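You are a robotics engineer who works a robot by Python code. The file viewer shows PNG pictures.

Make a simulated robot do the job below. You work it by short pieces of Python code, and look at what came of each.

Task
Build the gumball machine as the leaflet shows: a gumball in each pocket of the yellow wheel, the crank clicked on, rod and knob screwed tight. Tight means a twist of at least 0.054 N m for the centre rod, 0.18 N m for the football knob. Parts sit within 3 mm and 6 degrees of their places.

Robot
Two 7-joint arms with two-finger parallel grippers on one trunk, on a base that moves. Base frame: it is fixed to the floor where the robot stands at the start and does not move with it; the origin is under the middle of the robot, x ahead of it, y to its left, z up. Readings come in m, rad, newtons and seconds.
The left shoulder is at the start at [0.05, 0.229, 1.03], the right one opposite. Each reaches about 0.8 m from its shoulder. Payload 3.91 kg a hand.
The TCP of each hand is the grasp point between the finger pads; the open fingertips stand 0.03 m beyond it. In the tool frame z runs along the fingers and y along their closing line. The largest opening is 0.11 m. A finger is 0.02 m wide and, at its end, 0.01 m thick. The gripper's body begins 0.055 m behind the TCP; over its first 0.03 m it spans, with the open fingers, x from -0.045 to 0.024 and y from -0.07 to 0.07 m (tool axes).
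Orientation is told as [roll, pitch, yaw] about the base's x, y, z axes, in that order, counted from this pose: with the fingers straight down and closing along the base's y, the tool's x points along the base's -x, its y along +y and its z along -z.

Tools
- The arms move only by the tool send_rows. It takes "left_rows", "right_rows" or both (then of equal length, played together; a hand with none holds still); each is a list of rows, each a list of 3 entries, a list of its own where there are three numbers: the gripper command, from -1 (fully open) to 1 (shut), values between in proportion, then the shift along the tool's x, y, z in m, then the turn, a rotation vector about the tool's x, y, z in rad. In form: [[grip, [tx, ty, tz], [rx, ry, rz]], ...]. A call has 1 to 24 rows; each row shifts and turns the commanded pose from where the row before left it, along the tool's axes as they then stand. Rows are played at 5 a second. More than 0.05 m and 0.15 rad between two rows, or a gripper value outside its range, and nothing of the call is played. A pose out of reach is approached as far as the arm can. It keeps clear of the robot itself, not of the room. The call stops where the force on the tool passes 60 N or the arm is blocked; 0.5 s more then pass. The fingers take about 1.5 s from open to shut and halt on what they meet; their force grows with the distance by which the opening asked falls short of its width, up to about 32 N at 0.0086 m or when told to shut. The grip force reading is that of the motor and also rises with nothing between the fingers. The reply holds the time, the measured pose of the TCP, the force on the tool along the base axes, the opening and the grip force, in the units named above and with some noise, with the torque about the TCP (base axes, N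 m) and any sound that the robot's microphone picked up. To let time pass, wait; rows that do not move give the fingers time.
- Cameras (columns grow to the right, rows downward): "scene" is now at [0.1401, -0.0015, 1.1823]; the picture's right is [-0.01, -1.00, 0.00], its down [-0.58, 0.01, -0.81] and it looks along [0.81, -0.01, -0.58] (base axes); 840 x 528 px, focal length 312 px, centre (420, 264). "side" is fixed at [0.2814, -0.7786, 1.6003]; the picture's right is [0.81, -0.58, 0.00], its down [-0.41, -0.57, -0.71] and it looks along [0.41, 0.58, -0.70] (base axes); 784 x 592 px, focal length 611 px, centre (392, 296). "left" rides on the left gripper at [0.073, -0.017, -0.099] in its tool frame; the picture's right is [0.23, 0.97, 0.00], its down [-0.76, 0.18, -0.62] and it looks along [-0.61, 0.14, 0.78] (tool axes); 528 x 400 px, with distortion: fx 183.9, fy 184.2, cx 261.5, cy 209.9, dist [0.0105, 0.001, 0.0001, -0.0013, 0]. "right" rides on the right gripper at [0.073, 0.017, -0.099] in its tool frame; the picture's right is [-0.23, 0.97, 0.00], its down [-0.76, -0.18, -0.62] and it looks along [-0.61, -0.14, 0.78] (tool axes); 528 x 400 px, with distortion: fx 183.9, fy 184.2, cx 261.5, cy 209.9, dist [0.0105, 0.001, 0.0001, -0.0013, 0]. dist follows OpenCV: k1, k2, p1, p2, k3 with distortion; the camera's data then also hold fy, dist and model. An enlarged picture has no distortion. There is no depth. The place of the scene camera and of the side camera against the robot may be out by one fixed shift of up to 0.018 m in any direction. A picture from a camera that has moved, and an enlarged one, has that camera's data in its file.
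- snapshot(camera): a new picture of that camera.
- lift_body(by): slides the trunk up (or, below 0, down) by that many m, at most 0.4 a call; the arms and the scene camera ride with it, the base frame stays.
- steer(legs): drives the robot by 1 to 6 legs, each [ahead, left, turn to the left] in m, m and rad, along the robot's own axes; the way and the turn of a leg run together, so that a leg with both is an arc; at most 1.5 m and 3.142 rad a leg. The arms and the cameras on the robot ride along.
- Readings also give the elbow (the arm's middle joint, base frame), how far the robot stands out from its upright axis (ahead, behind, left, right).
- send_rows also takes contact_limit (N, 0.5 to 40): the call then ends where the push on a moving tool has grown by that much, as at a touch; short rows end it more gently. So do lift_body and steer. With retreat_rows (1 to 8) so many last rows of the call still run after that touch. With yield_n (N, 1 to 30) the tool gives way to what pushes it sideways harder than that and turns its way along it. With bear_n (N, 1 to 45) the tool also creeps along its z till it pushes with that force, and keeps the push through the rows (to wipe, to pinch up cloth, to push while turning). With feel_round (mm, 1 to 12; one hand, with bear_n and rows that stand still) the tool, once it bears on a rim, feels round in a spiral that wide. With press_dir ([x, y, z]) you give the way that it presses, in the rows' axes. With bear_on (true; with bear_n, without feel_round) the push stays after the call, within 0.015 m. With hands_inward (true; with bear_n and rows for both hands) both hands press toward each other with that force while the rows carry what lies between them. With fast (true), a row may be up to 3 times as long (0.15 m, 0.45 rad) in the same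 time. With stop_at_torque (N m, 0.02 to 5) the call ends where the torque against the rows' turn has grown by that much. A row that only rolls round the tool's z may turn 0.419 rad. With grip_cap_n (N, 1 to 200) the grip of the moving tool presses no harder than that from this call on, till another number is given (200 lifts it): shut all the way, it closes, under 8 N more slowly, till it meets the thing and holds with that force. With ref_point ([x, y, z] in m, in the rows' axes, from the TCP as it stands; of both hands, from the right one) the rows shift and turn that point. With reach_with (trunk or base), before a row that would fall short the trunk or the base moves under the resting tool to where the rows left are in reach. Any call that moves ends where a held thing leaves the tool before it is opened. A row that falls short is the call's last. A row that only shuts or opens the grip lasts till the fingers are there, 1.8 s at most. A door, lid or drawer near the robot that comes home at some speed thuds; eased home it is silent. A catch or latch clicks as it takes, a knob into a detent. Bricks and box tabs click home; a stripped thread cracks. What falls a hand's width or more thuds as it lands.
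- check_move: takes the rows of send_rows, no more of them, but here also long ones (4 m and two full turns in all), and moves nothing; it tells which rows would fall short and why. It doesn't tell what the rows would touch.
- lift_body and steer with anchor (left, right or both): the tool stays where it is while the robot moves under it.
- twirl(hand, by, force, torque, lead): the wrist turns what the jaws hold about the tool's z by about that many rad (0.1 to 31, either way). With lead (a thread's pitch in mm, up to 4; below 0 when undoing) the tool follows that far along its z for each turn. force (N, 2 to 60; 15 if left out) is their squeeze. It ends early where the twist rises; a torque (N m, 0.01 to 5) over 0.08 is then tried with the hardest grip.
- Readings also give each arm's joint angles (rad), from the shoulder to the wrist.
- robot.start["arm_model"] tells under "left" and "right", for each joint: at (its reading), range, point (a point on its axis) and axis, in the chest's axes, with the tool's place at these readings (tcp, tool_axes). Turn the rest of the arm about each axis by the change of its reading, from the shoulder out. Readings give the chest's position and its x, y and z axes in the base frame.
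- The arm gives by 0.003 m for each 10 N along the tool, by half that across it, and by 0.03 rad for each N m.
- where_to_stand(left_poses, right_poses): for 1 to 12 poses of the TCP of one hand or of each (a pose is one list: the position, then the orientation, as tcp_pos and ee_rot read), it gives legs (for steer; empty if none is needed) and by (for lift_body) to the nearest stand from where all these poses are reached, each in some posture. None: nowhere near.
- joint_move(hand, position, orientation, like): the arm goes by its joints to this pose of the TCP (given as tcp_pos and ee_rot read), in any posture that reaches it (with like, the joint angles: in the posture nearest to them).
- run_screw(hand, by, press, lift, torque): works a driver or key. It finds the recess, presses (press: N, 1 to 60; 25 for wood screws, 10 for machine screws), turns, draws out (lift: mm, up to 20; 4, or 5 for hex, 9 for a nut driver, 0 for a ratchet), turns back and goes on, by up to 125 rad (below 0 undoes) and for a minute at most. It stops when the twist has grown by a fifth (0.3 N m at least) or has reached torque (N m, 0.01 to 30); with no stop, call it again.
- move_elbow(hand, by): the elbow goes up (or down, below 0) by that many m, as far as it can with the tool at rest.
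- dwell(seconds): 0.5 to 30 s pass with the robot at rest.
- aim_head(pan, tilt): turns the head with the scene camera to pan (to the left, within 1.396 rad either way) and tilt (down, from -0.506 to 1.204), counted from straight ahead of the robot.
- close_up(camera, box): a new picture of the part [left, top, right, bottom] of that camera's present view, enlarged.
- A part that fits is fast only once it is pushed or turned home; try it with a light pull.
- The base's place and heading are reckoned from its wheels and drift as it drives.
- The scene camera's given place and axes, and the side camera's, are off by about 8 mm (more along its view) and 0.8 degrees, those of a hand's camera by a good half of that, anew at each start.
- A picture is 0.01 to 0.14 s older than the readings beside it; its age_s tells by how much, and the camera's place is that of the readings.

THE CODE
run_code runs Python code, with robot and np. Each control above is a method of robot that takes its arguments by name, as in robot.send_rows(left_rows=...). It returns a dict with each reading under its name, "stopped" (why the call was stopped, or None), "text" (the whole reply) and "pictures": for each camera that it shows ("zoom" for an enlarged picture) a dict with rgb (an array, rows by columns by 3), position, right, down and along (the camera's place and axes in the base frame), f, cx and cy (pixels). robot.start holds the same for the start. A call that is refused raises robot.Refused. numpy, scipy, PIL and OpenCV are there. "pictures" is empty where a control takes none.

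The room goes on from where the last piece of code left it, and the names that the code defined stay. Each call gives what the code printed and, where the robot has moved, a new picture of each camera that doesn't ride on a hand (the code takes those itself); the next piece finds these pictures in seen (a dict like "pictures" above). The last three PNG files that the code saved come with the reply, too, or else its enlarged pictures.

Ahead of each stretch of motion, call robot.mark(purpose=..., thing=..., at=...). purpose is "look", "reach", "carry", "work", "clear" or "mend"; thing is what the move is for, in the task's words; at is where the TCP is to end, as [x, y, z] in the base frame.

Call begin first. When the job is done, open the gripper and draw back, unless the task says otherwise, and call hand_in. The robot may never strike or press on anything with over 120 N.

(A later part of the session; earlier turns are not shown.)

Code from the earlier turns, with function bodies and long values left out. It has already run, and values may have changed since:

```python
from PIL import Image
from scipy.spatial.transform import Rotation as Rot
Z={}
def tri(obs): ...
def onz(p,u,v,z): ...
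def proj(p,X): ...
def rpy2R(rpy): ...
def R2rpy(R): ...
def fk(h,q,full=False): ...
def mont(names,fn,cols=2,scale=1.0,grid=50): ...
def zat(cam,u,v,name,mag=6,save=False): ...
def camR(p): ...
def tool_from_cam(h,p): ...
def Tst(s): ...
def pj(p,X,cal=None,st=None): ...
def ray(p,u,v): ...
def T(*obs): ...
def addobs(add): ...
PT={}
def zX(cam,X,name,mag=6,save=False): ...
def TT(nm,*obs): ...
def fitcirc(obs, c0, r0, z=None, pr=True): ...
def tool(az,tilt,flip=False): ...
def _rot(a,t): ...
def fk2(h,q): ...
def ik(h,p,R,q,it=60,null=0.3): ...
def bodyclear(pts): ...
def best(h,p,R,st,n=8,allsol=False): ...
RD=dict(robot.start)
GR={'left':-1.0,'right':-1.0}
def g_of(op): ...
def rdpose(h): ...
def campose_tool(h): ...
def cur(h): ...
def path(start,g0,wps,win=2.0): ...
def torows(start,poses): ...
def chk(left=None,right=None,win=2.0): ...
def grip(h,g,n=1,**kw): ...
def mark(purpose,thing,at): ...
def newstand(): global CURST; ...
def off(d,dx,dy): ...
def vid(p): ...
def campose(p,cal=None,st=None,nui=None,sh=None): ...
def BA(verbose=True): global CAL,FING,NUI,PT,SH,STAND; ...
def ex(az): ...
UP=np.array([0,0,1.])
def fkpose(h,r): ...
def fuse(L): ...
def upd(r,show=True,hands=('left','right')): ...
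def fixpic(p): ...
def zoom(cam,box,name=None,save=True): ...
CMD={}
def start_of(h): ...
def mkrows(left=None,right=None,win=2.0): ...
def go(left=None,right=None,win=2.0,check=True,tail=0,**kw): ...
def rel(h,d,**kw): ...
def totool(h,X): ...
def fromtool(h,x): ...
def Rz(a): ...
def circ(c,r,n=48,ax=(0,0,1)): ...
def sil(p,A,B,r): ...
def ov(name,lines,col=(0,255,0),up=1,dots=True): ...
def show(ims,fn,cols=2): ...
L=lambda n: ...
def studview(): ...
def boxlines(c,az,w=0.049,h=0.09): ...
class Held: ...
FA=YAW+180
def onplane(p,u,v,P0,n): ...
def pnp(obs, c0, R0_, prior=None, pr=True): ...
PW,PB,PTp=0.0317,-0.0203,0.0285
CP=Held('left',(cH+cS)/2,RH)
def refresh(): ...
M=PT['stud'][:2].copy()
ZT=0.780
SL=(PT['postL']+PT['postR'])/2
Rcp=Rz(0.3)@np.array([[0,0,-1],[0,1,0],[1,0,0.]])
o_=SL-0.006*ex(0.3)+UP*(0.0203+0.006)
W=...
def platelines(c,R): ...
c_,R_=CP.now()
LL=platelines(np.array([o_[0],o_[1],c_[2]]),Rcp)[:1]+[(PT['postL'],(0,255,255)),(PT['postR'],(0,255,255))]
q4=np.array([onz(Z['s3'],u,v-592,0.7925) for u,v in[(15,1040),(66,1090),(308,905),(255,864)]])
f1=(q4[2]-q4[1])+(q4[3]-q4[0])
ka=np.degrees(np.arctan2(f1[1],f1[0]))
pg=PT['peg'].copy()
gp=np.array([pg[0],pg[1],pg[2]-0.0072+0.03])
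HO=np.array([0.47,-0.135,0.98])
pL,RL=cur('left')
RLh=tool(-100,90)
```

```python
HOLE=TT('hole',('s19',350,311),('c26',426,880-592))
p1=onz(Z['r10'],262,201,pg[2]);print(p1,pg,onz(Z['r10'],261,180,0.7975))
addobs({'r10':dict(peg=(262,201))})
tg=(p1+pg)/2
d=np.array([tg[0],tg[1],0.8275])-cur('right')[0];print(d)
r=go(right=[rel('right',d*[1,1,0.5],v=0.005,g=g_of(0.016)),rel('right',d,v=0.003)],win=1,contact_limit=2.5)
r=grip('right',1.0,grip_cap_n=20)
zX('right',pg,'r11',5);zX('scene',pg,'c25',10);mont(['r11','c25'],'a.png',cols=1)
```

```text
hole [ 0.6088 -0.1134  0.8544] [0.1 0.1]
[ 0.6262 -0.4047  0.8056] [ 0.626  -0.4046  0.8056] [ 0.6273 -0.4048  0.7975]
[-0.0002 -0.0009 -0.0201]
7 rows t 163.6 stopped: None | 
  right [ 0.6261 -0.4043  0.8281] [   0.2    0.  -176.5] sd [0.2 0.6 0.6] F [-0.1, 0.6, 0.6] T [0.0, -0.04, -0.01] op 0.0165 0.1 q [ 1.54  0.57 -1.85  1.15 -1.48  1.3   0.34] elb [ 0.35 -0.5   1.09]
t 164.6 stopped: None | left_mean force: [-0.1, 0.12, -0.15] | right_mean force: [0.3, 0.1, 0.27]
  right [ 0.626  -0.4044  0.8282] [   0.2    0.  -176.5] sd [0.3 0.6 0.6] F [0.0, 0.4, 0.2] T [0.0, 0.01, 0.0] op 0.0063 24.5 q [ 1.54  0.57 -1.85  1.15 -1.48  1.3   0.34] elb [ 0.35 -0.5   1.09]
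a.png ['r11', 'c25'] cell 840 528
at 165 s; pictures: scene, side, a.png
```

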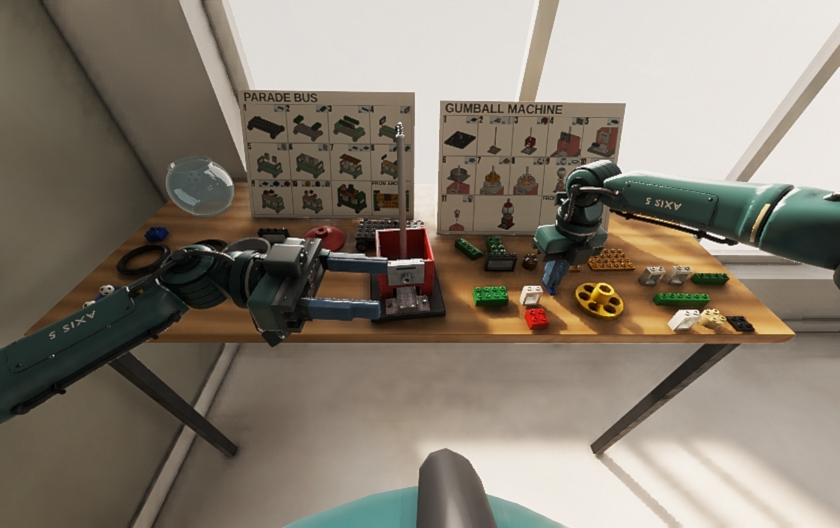

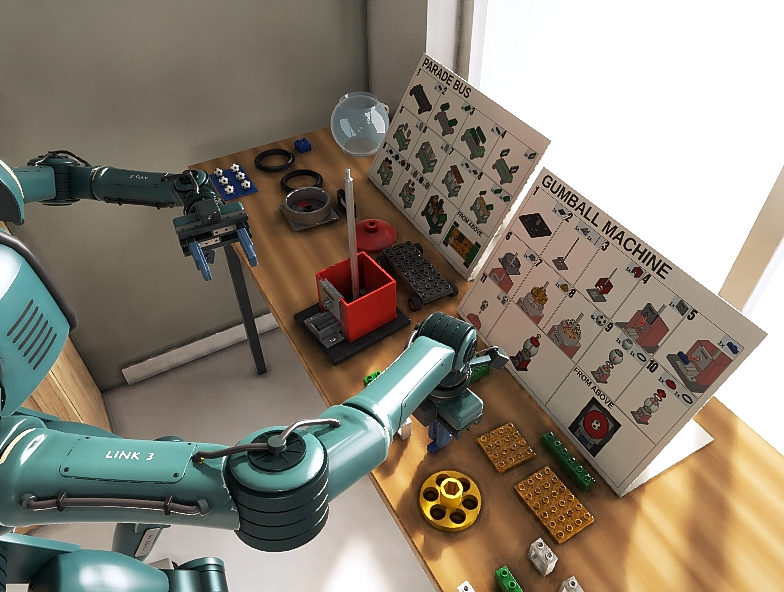

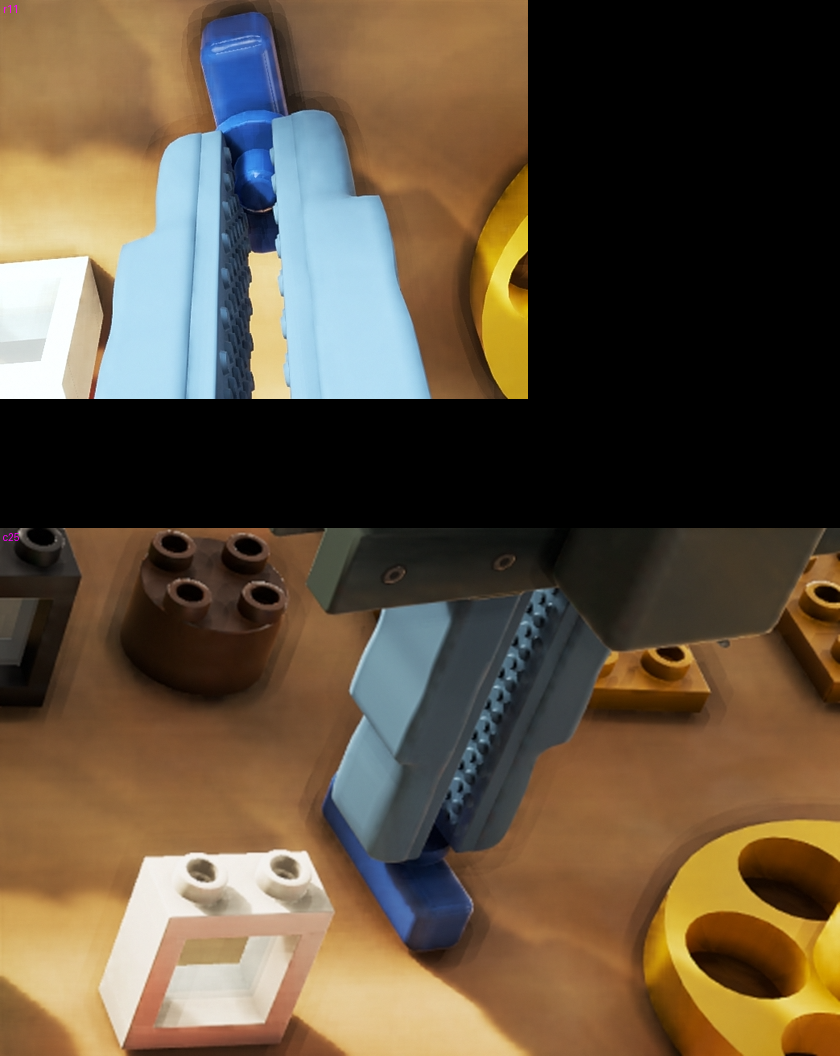

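```python
K=Held('right',[tg[0],tg[1],ZT+0.0068],Rz(ka));K.c[1]=0;print(K.c,K.R)
kz=np.cos(np.radians(20))*ex(-100)+np.sin(np.radians(20))*UP;kx=ex(-10);RK=np.stack([kx,np.cross(kz,kx),kz],1)
kc=HO+0.019*RLh[:,2]
mark('carry','crank',K.wp(kc,RK)['p'])
pR,RR=cur('right')
Rmid=Rot.from_matrix([Rz(ka),RK]).mean().as_matrix()
r=go(right=[dict(p=pR+UP*0.06,v=0.025),K.wp([0.53,-0.29,0.95],Rmid),K.wp(kc,RK,v=0.03)],left=[dict(n=7),dict(p=HO-0.03*RLh[:,2],R=RLh,v=0.012)],tail=1)
def cranklines(c,R):
    L=[np.array([c+R@np.array([x,y,z]) for x,y in[(.022,.006),(.022,-.006),(-.022,-.006),(-.022,.006),(.022,.006)]]) for z in(-0.0068,0.0068)]
    return L+[circ(c+R[:,2]*0.0105,0.009,ax=R[:,2]),circ(c+R[:,2]*0.0188,0.0037,ax=R[:,2])]
c_,R_=K.now();print(totool('left',c_))
zX('left',c_,'l18',4);zX('scene',c_,'c27',6)
show([ov('l18',cranklines(c_,R_),up=1.32),ov('c27',cranklines(c_,R_))],'a.png',cols=1)
```

```text
[0.0001 0.     0.0414] [[ 1.      0.0019  0.0007]
 [ 0.0019 -1.      0.0037]
 [ 0.0007 -0.0037 -1.    ]]
15 rows t 168.0 stopped: None | 
  left [ 0.4746 -0.1065  0.9799] [-122.2  -89.7   22.1] sd [0.3 0.6 0.3] F [0.1, 0.1, 0.0] T [0.02, 0.02, 0.01] op 0.0598 0.1 q [ 0.61  0.83 -0.86  2.05 -0.79  0.66  1.86] elb [0.36 0.34 0.94]
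  right [ 0.4608 -0.1928  0.994 ] [-70.  -0. 170.] sd [0.7 0.3 0.2] F [-0.1, 0.9, 0.3] T [-0.03, 0.05, 0.01] op 0.0063 24.6 q [ 1.32  1.06 -1.46  2.13 -0.78  0.59  0.52] elb [ 0.22 -0.59  1.07]
[0.0002 0.0016 0.0485]
a.png cell 840 528
at 168 s; pictures: scene, side, a.png
```

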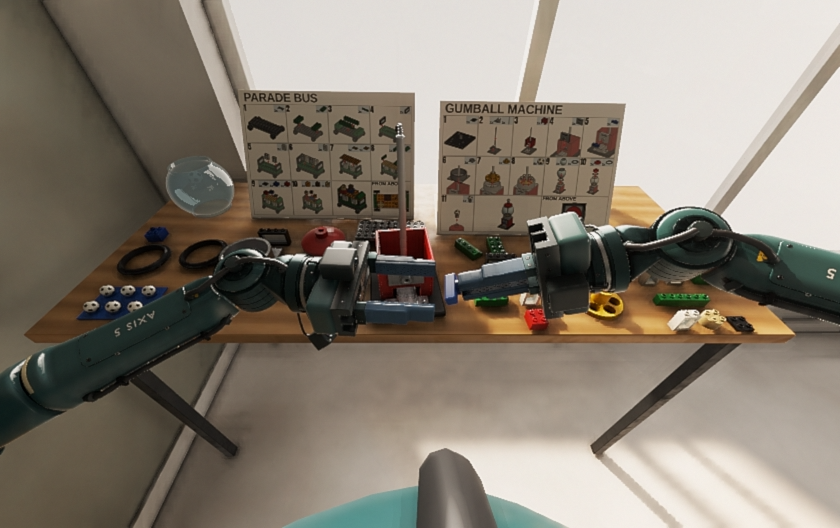

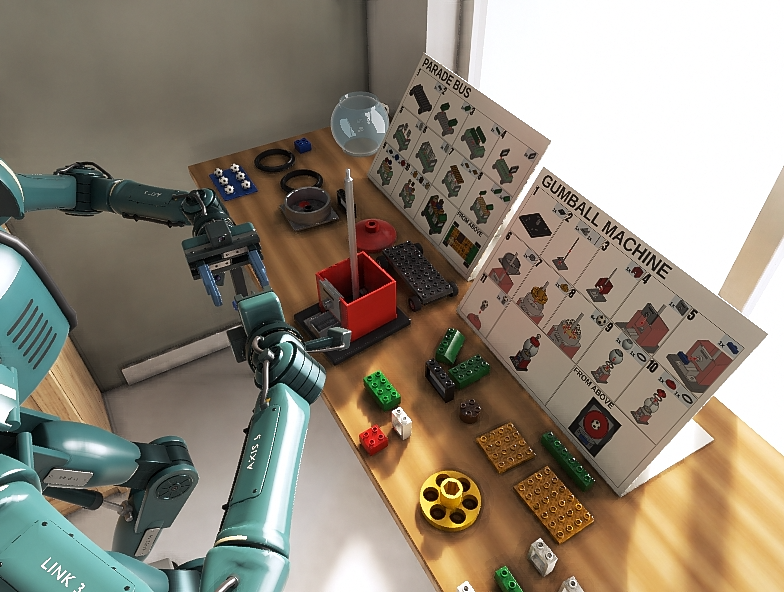

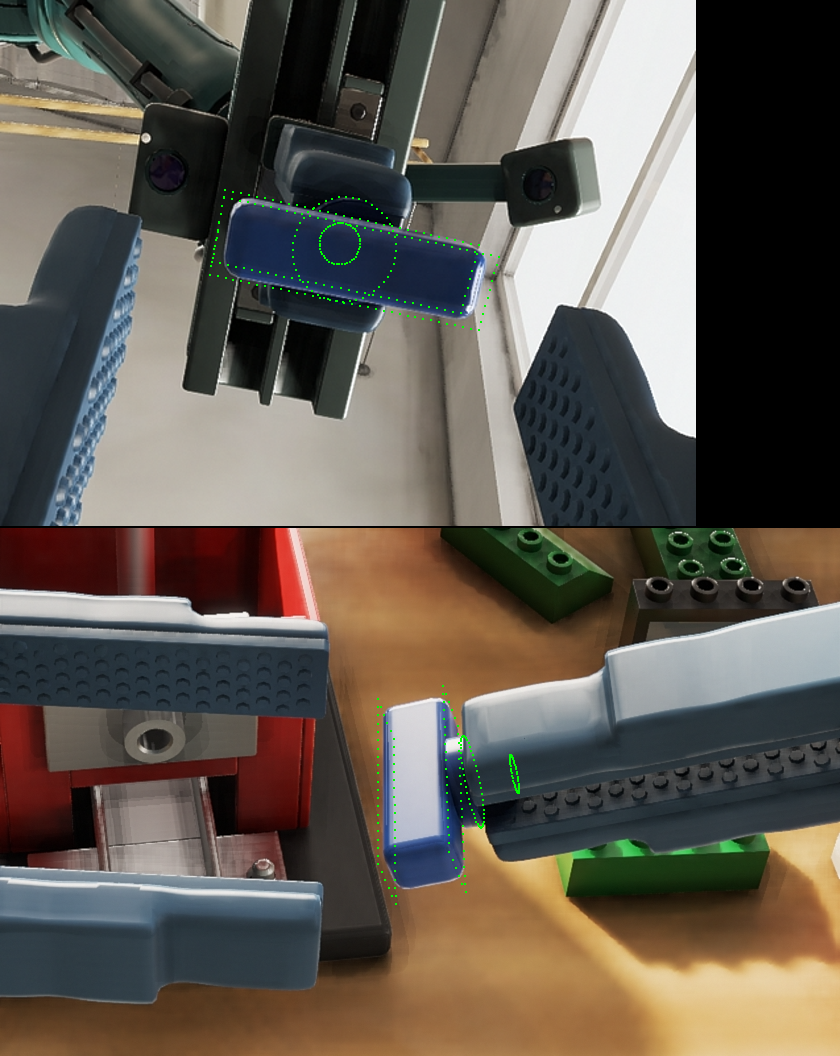

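```python
mark('reach','crank',HO)
RL=cur('left')[1]
r=go(left=[rel('left',RL@np.array([0.0002,0.0012,0.0295]),v=0.012,g=g_of(0.052))],win=1.5,tail=1)
print(totool('left',K.now()[0]))
r=grip('left',1.0,grip_cap_n=200)
print(RD['right_wrist_force'])
K2=Held('left',*K.now());print(K2.c,K2.R)
r=grip('right',g_of(0.02))
c_,R_=K2.now()
zX('left',c_,'l18',4);zX('scene',c_,'c27',8);zX('right',c_,'r12',4)
show([ov('l18',cranklines(c_,R_)),ov('r12',cranklines(c_,R_))],'a.png',cols=2);show([ov('c27',cranklines(c_,R_))],'b.png',cols=1)
```

```text
5 rows t 169.0 stopped: None | 
  left [ 0.4711 -0.1346  0.9804] [-124.1  -89.7   24. ] sd [0.4 0.4 0.3] F [-0.5, -0.9, -0.5] T [0.0, -0.03, 0.0] op 0.0531 0.1 q [ 0.67  0.77 -0.94  2.03 -0.86  0.59  1.92] elb [0.37 0.32 0.93]
[0.0008 0.0001 0.0205]
t 170.1 stopped: None | left_mean force: [1.72, -0.26, 0.24] | right_mean force: [-1.08, 0.37, 0.06]
  left [ 0.4707 -0.1344  0.9804] [-112.9  -89.7   13.1] sd [0.1 0.5 0.6] F [3.0, -0.1, -0.9] T [0.02, -0.01, 0.09] op 0.041 32.0 q [ 0.67  0.77 -0.94  2.04 -0.86  0.58  1.92] elb [0.37 0.32 0.94]
[-3.3, 0.7, -0.4]
[ 0.0004 -0.0005  0.0199] [[-0.0011 -0.9407 -0.3392]
 [ 1.     -0.0011 -0.0001]
 [-0.0002 -0.3392  0.9407]]
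t 170.9 stopped: None | left_mean force: [0.94, 0.18, 0.24] | right_mean force: [-0.78, 0.27, 0.03]
  right [ 0.4611 -0.1935  0.9937] [-69.9  -0.1 170. ] sd [0.6 0.4 0.7] F [-0.6, 0.1, 0.3] T [0.04, -0.01, 0.0] op 0.0194 0.1 q [ 1.32  1.06 -1.46  2.13 -0.78  0.59  0.52] elb [ 0.22 -0.59  1.07]
a.png cell 528 399
b.png cell 840 528
at 171 s; pictures: scene, side, a.png, b.png
```

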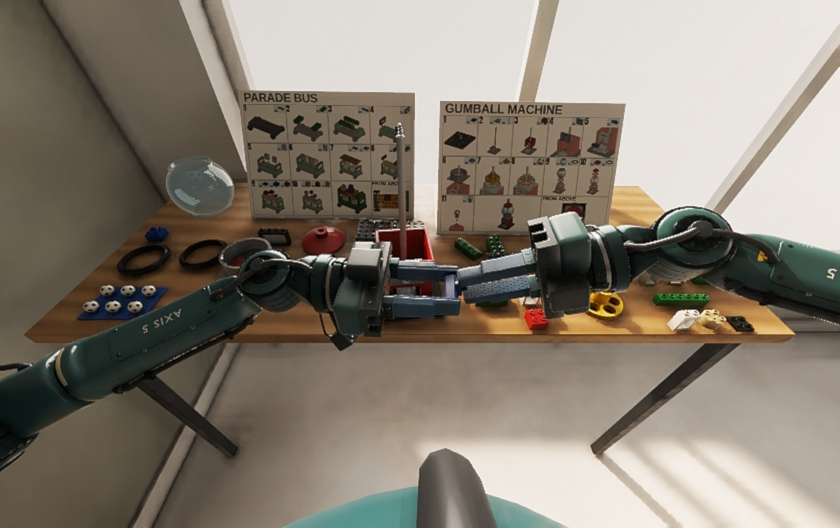

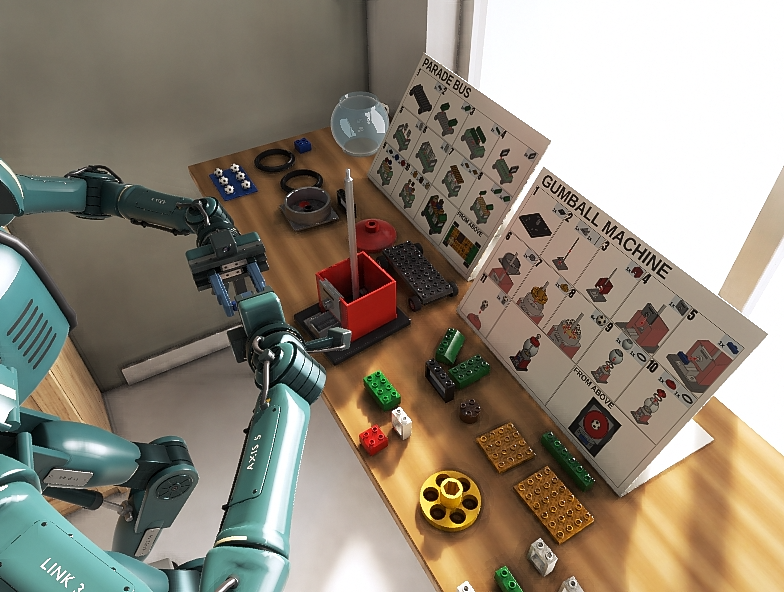

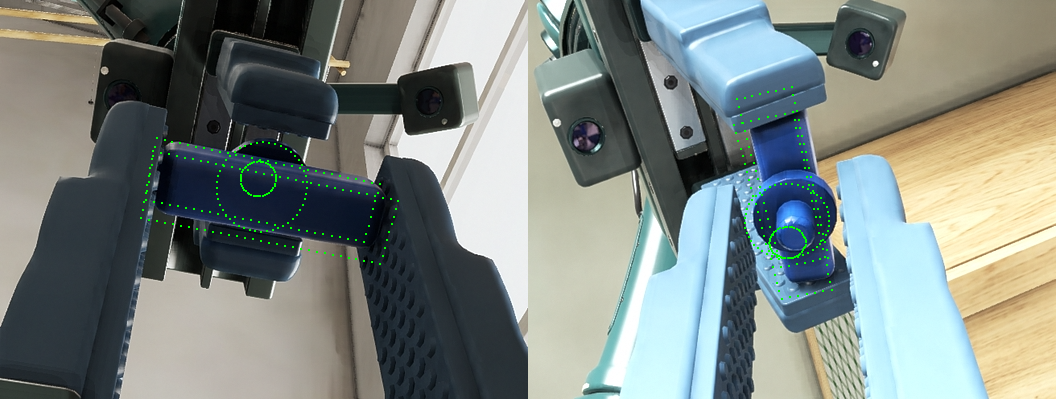

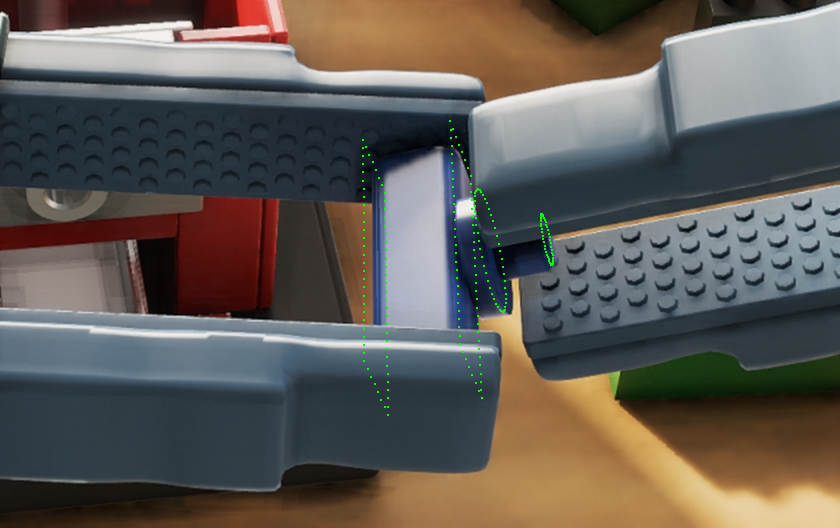

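```python
K2.c=np.array([0.0017,0,0.0203])
kz=ex(0.3);kx=ex(90.3);RKi=np.stack([kx,np.cross(kz,kx),kz],1)
kc=HOLE-kz*(0.0188+0.006)
Rh=tool(90,28);hp=np.array([0.6245,-0.154,0.8835])   # low fingertip edge goes here
ph=hp-Rh@np.array([0.0095,0,0.03])
pR,RR=cur('right');pL,RL=cur('left')
mark('carry','crank',K2.wp(HOLE-kz*0.0105,RKi)['p'])
r=go(right=[dict(p=pR-RR[:,2]*0.03,v=0.02),dict(p=[0.55,-0.25,1.0],R=Rot.from_matrix([RR,Rh]).mean().as_matrix(),g=0.95),dict(p=ph+UP*0.04,R=Rh,g=0.97),dict(p=ph+UP*0.006,v=0.012)],
     left=[dict(n=2.5),dict(p=[0.50,-0.115,0.93],R=tool(-50,80)),K2.wp(kc-kz*0.03+UP*0.008,RKi),K2.wp(kc,RKi,v=0.012)],tail=1)
c_,R_=K2.now();print(c_+R_[:,2]*0.0188,HOLE,R_[:,2])
zX('left',HOLE,'l19',6);zX('scene',HOLE,'c28',12);zX('right',HOLE,'r13',4)
LL=cranklines(c_,R_)[2:]+[(circ(HOLE,0.009,ax=kz),(0,255,255))]
show([ov('l19',LL),ov('r13',LL)],'a.png',cols=2);show([ov('c28',LL)],'b.png',cols=1)
```

```text
22 rows t 175.7 stopped: None | 
  left [ 0.5656 -0.1141  0.863 ] [  0.6 -70.5  -0.2] sd [0.6 0.2 0.3] F [-0.3, -0.5, -0.5] T [-0.01, 0.01, 0.02] op 0.041 31.9 q [ 1.12  0.29 -1.77  1.94 -0.13 -1.84  1.81] elb [0.47 0.17 0.98]
  right [ 0.6242 -0.1577  0.9207] [  0.2 -28.4  90. ] sd [0.7 0.3 0.5] F [-1.0, -0.2, 0.3] T [0.01, -0.01, 0.03] op 0.0 16.7 q [ 1.74  0.29 -1.93  1.24 -0.88  1.04  2.12] elb [ 0.39 -0.42  1.16]
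[ 0.6029 -0.1138  0.8547] [ 0.6088 -0.1134  0.8544] [1.     0.0064 0.0053]
a.png cell 528 399
b.png cell 840 528
at 176 s; pictures: scene, side, a.png, b.png
```

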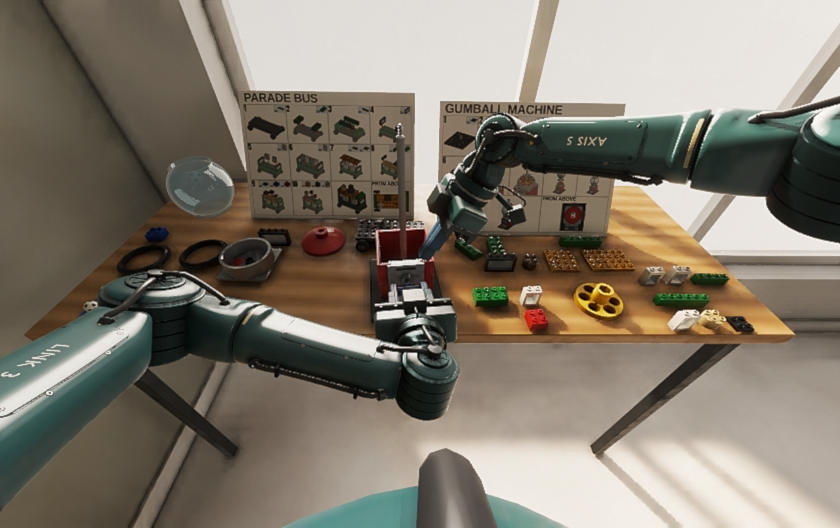

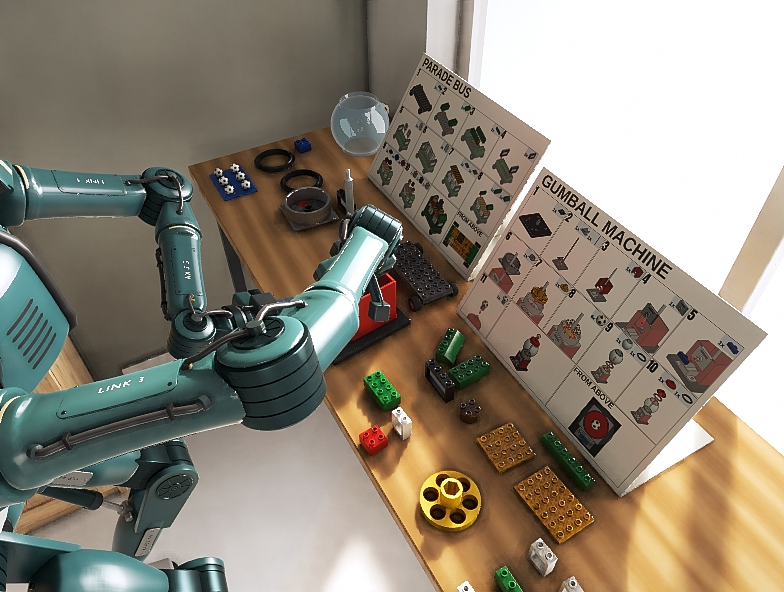

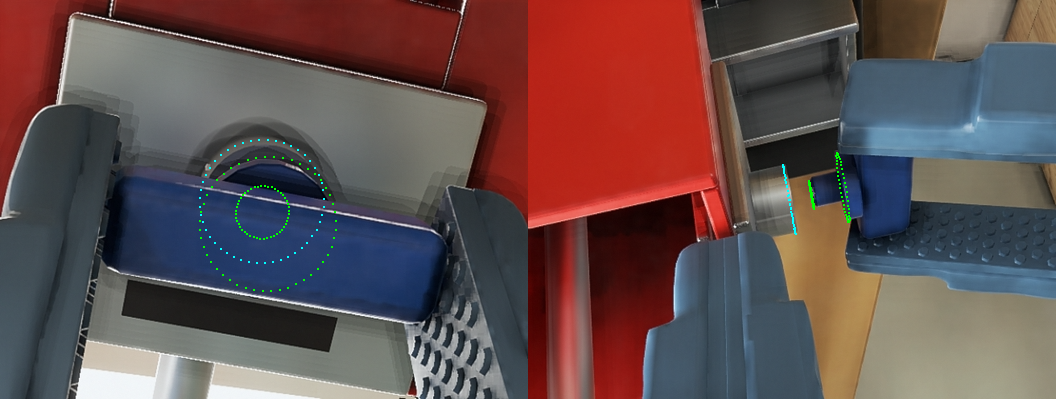

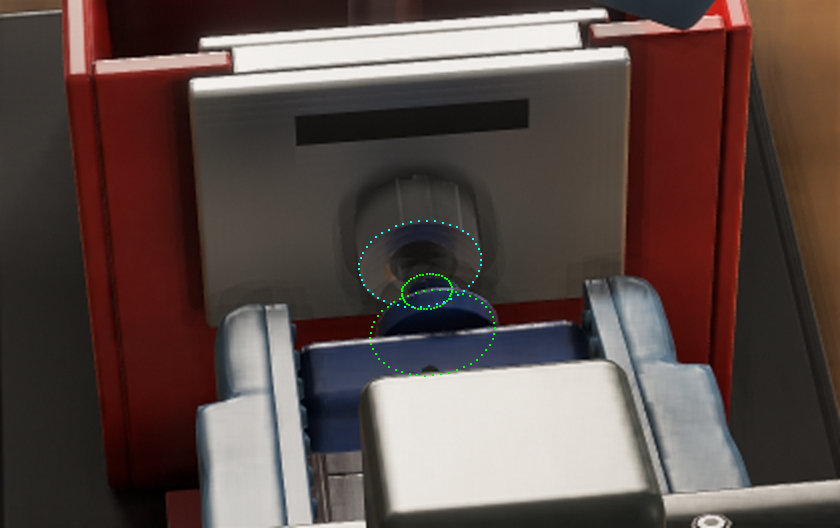

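```python
zX('right',HOLE-kz*0.005,'r13',12);zX('scene',HOLE-kz*0.005,'c28',20)
LLf=lambda n:[(circ(HOLE,0.009,ax=kz),(0,255,255)),circ(HOLE-kz*0.006,0.0037,ax=kz),circ(HOLE-kz*0.0143,0.009,ax=kz)]+sil(Z[n],HOLE-kz*0.006,HOLE-kz*0.0143,0.0037)
im=ov('c28',LLf('c28'));im=Image.fromarray((255*(np.array(im)/255.)**0.6).astype('uint8'))
show([ov('r13',LLf('r13'),up=1.5),im],'a.png',cols=1)
```

```text
a.png cell 840 598
at 176 s; pictures: a.png
```

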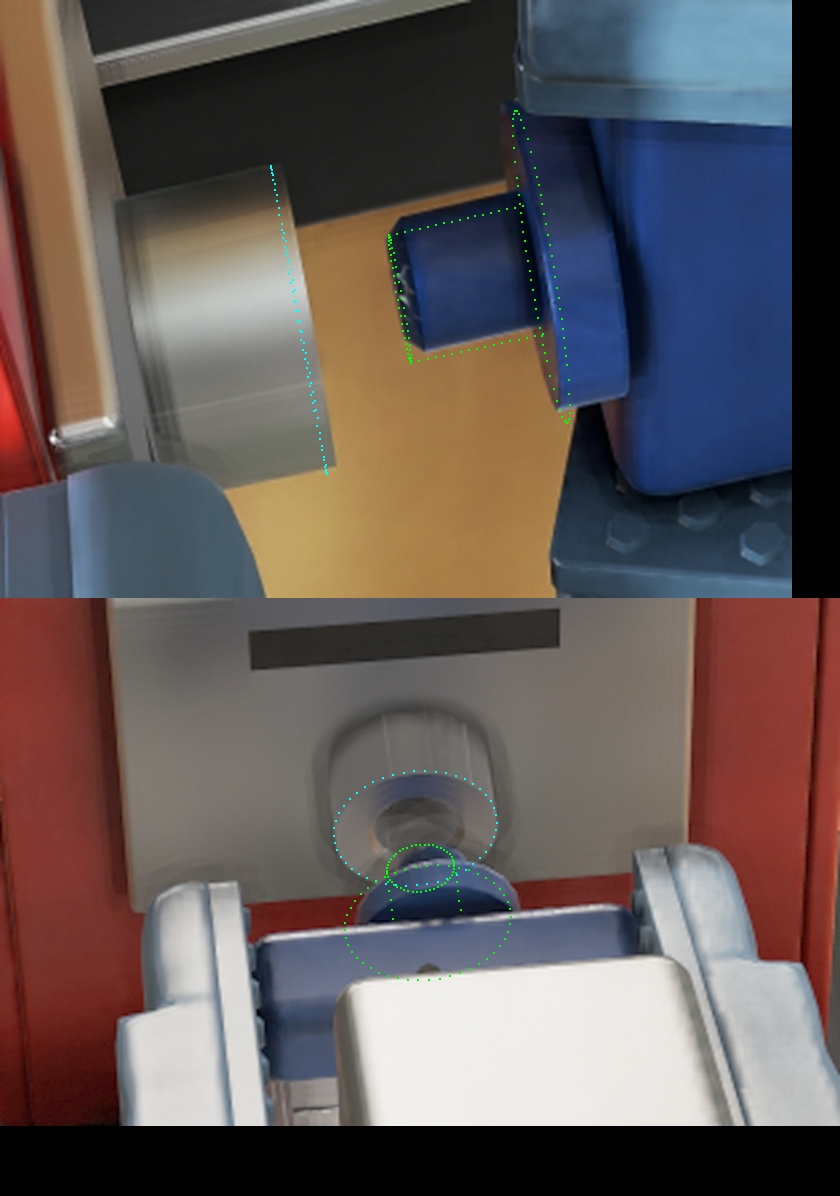

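```python
mark('work','red body',ph)
dn=cur('right')[1].T@np.array([0,0,-1.])
r=robot.send_rows(right_rows=[[GR['right'],[0,0,0],[0,0,0]]]*10,bear_n=20,press_dir=[float(x) for x in dn],bear_on=True);CMD.pop('right',None);upd(r)
mark('work','crank',K2.wp(HOLE-kz*0.0105,RKi)['p'])
r=go(left=[rel('left',kz*0.003+[0,0.0011,0],v=0.002),rel('left',kz*0.016+[0,0.0011,0],v=0.0015)],win=1,contact_limit=5)
print(RD['right_wrist_force'])
c_,R_=K2.now();print(c_+R_[:,2]*0.0188-HOLE)
def crankview():
    zX('right',HOLE-kz*0.002,'r13',8);zX('scene',HOLE+UP*0.01,'c28',8)
    LL=[(circ(HOLE,0.009,ax=kz),(0,255,255))]
    show([ov('r13',LL,up=1.32),ov('c28',LL)],'a.png',cols=1)
crankview()
```

```text
t 177.8 stopped: None | left_mean force: [0.04, 0.02, -0.02] | right_mean force: [-2.49, -1.27, 15.29] | right_still pressing with: 20
  left [ 0.5644 -0.1142  0.8635] [  0.7 -70.6  -0.4] sd [0.7 1.1 0.5] F [0.4, -0.3, 0.9] T [-0.02, 0.0, -0.01] op 0.041 31.8 q [ 1.12  0.29 -1.77  1.94 -0.13 -1.84  1.81] elb [0.47 0.17 0.98]
  right [ 0.625  -0.1586  0.9152] [ -0.3 -28.6  90.1] sd [0.3 0.6 0.4] F [-3.7, -2.0, 19.8] T [0.04, 0.05, -0.01] op 0.0 16.5 q [ 1.72  0.3  -1.93  1.24 -0.89  1.02  2.11] elb [ 0.39 -0.42  1.15]
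12 rows t 180.4 stopped: None | right_still pressing with: 20 | heard: snap
  left [ 0.5784 -0.1129  0.8633] [  0.7 -70.3  -0.4] sd [0.6 0.1 0.9] F [-1.4, -1.0, -0.2] T [0.0, 0.16, -0.02] op 0.041 32.4 q [ 1.13  0.31 -1.75  1.92 -0.12 -1.79  1.8 ] elb [0.47 0.17 0.98]
[-2.6, -1.3, 20.9]
[0.007  0.0007 0.0005]
a.png cell 840 528
at 180 s; pictures: scene, side, a.png
```

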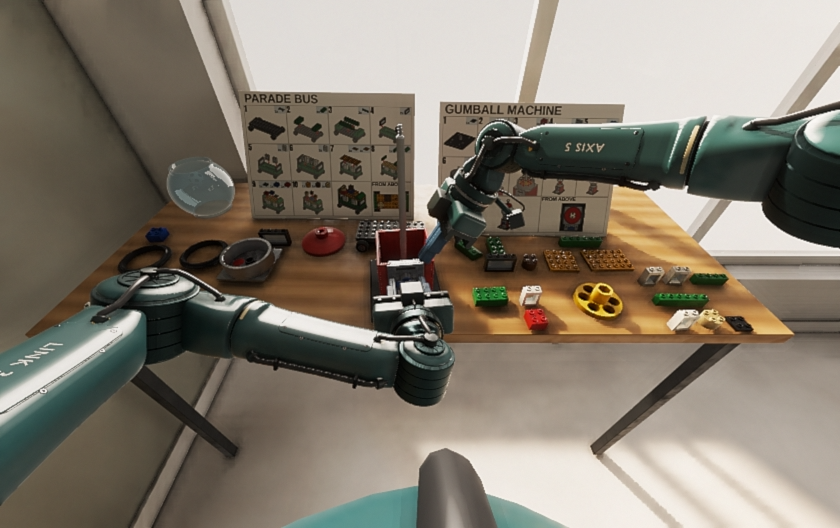

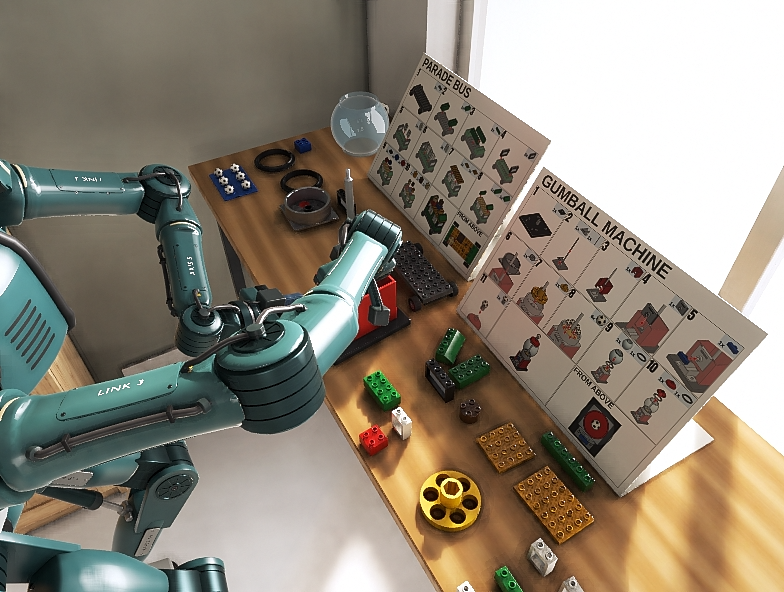

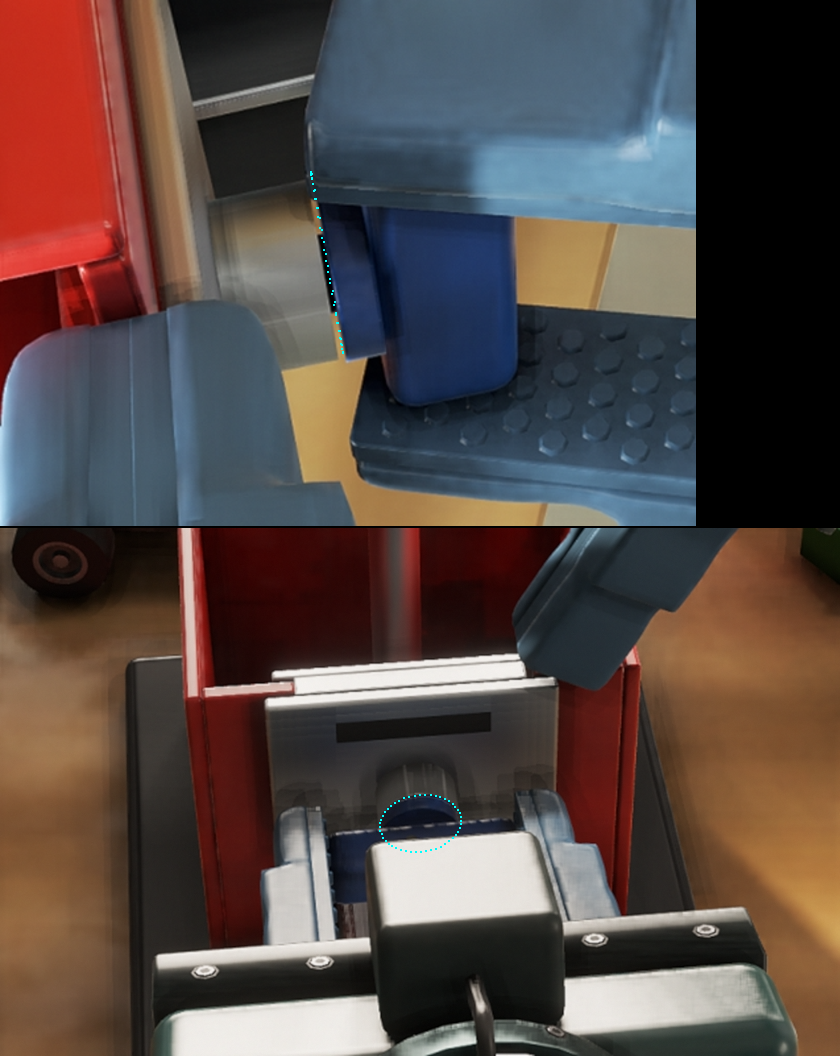

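```python
r=go(left=[rel('left',kz*0.003,v=0.001)],win=1,contact_limit=6,tail=2)
print(K2.now()[0]-HOLE)
zX('right',HOLE-kz*0.002,'r14',8)
r=go(left=[rel('left',-kz*0.005,v=0.0007)],win=1,contact_limit=2.5)
print(K2.now()[0]-HOLE)
zX('right',HOLE-kz*0.002,'r13',8);mont(['r14','r13'],'a.png')
```

```text
6 rows t 181.9 stopped: stopped in row 5 (left hand): the force on the tool changed by as much as was asked; the commanded pose now lies on the row's line, as far along as the tool got | right_still pressing with: 20 | stopped in row 5 (left hand): the force on the tool changed by as much as was asked; the commanded pose now lies on the row's line, as far along as the tool got
  left [ 0.579  -0.1127  0.8635] [  0.8 -70.2  -0.6] sd [0.8 0.5 0.8] F [-1.6, -0.9, -0.5] T [0.03, 0.06, 0.02] op 0.041 32.2 q [ 1.12  0.31 -1.75  1.92 -0.12 -1.79  1.79] elb [0.46 0.18 0.98]
[-0.0113  0.0007  0.0007]
9 rows t 183.6 stopped: stopped in row 6 (left hand): the force on the tool changed by as much as was asked; the commanded pose now lies on the row's line, as far along as the tool got | right_still pressing with: 20 | stopped in row 6 (left hand): the force on the tool changed by as much as was asked; the commanded pose now lies on the row's line, as far along as the tool got
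  left [ 0.5779 -0.1124  0.8628] [  0.8 -70.1  -0.6] sd [0.7 0.2 0.6] F [0.7, -0.1, 0.2] T [0.02, 0.05, -0.01] op 0.041 31.3 q [ 1.12  0.31 -1.75  1.92 -0.12 -1.79  1.79] elb [0.46 0.18 0.98]
[-0.0124  0.0011 -0.    ]
a.png ['r14', 'r13'] cell 528 399
at 184 s; pictures: scene, side, a.png
```

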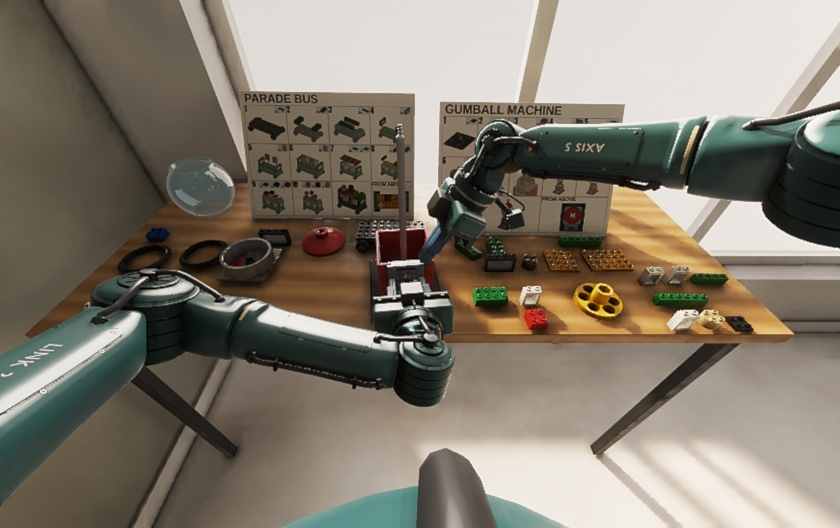

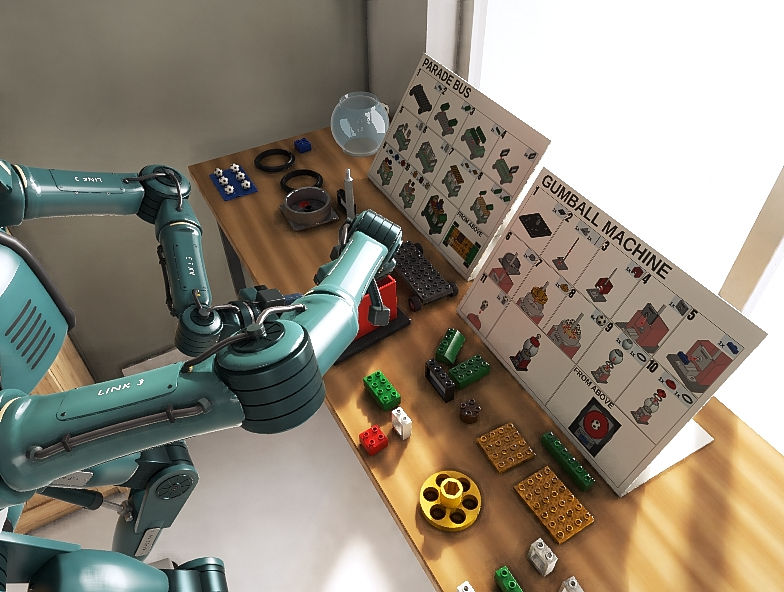

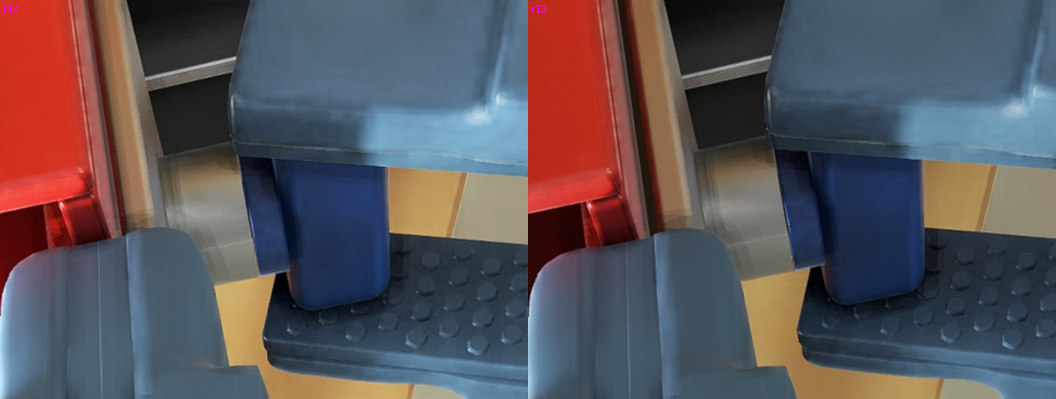

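```python
mark('clear','crank',cur('left')[0]-kz*0.05)
r=grip('left',g_of(0.056))
pR,RR=cur('right');pL,RL=cur('left')
r=go(left=[dict(p=pL-kz*0.03+UP*0.008,v=0.018),dict(p=[0.50,-0.02,0.95],R=tool(-40,55),g=g_of(0.08)),dict(p=[0.50,0.22,0.98],R=tool(-90,40),g=-1)],
     right=[dict(p=pR+UP*0.03+[0,-0.01,0],v=0.012),dict(p=[0.52,-0.33,0.98],R=tool(80,30)),dict(p=[0.42,-0.50,0.97],R=tool(70,35),g=g_of(0.046))])
zX('side',[0.58,-0.485,0.80],'s20',7);zX('scene',[0.58,-0.485,0.80],'c29',9);mont(['s20','c29'],'a.png',cols=1)
zX('side',[0.65,-0.113,0.84],'s16',5.5);zX('scene',[0.65,-0.113,0.84],'c18',5)
LL=boxlines(np.array([*M,0.8835]),FA,w=0.0495,h=0.0905)+[(PT['pinL'],(0,255,255)),(PT['pinR'],(0,255,255))]
show([ov('s16',LL),ov('c18',LL)],'b.png',cols=1)
```

```text
t 185.1 stopped: None | left_mean force: [0.08, -0.2, -0.47] | right_mean force: [-2.84, -1.83, 20.21] | right_still pressing with: 20
  left [ 0.5789 -0.1133  0.8626] [  0.6 -70.3  -0.5] sd [0.7 0.7 0.8] F [-0.4, 0.2, -0.2] T [-0.01, 0.02, 0.0] op 0.0556 0.0 q [ 1.12  0.31 -1.75  1.92 -0.12 -1.79  1.79] elb [0.46 0.18 0.98]
Traceback (most recent call last):
  File "code61", line 5, in <module>
    r=go(left=[dict(p=pL-kz*0.03+UP*0.008,v=0.018),dict(p=[0.50,-0.02,0.95],R=tool(-40,55),g=g_of(0.08)),dict(p=[0.50,0.22,0.98],R=tool(-90,40),g=-1)],
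  File "code30", line 29, in go
    raise Exception('part %d/%d: '%(i+1,k)+c['text'])
Exception: part 1/1: left hand would fall short: row 8, 9, 10, 11, 12, 13, 14, 15, 16 (row 8: joint 4 at its end (1 is at the shoulder); short by 0.024 m and 0.122 rad; another posture of the arm reaches the last pose; with reach_with the robot looks for a place from which the rows are in reach)
at 185 s; pictures: scene, side
```

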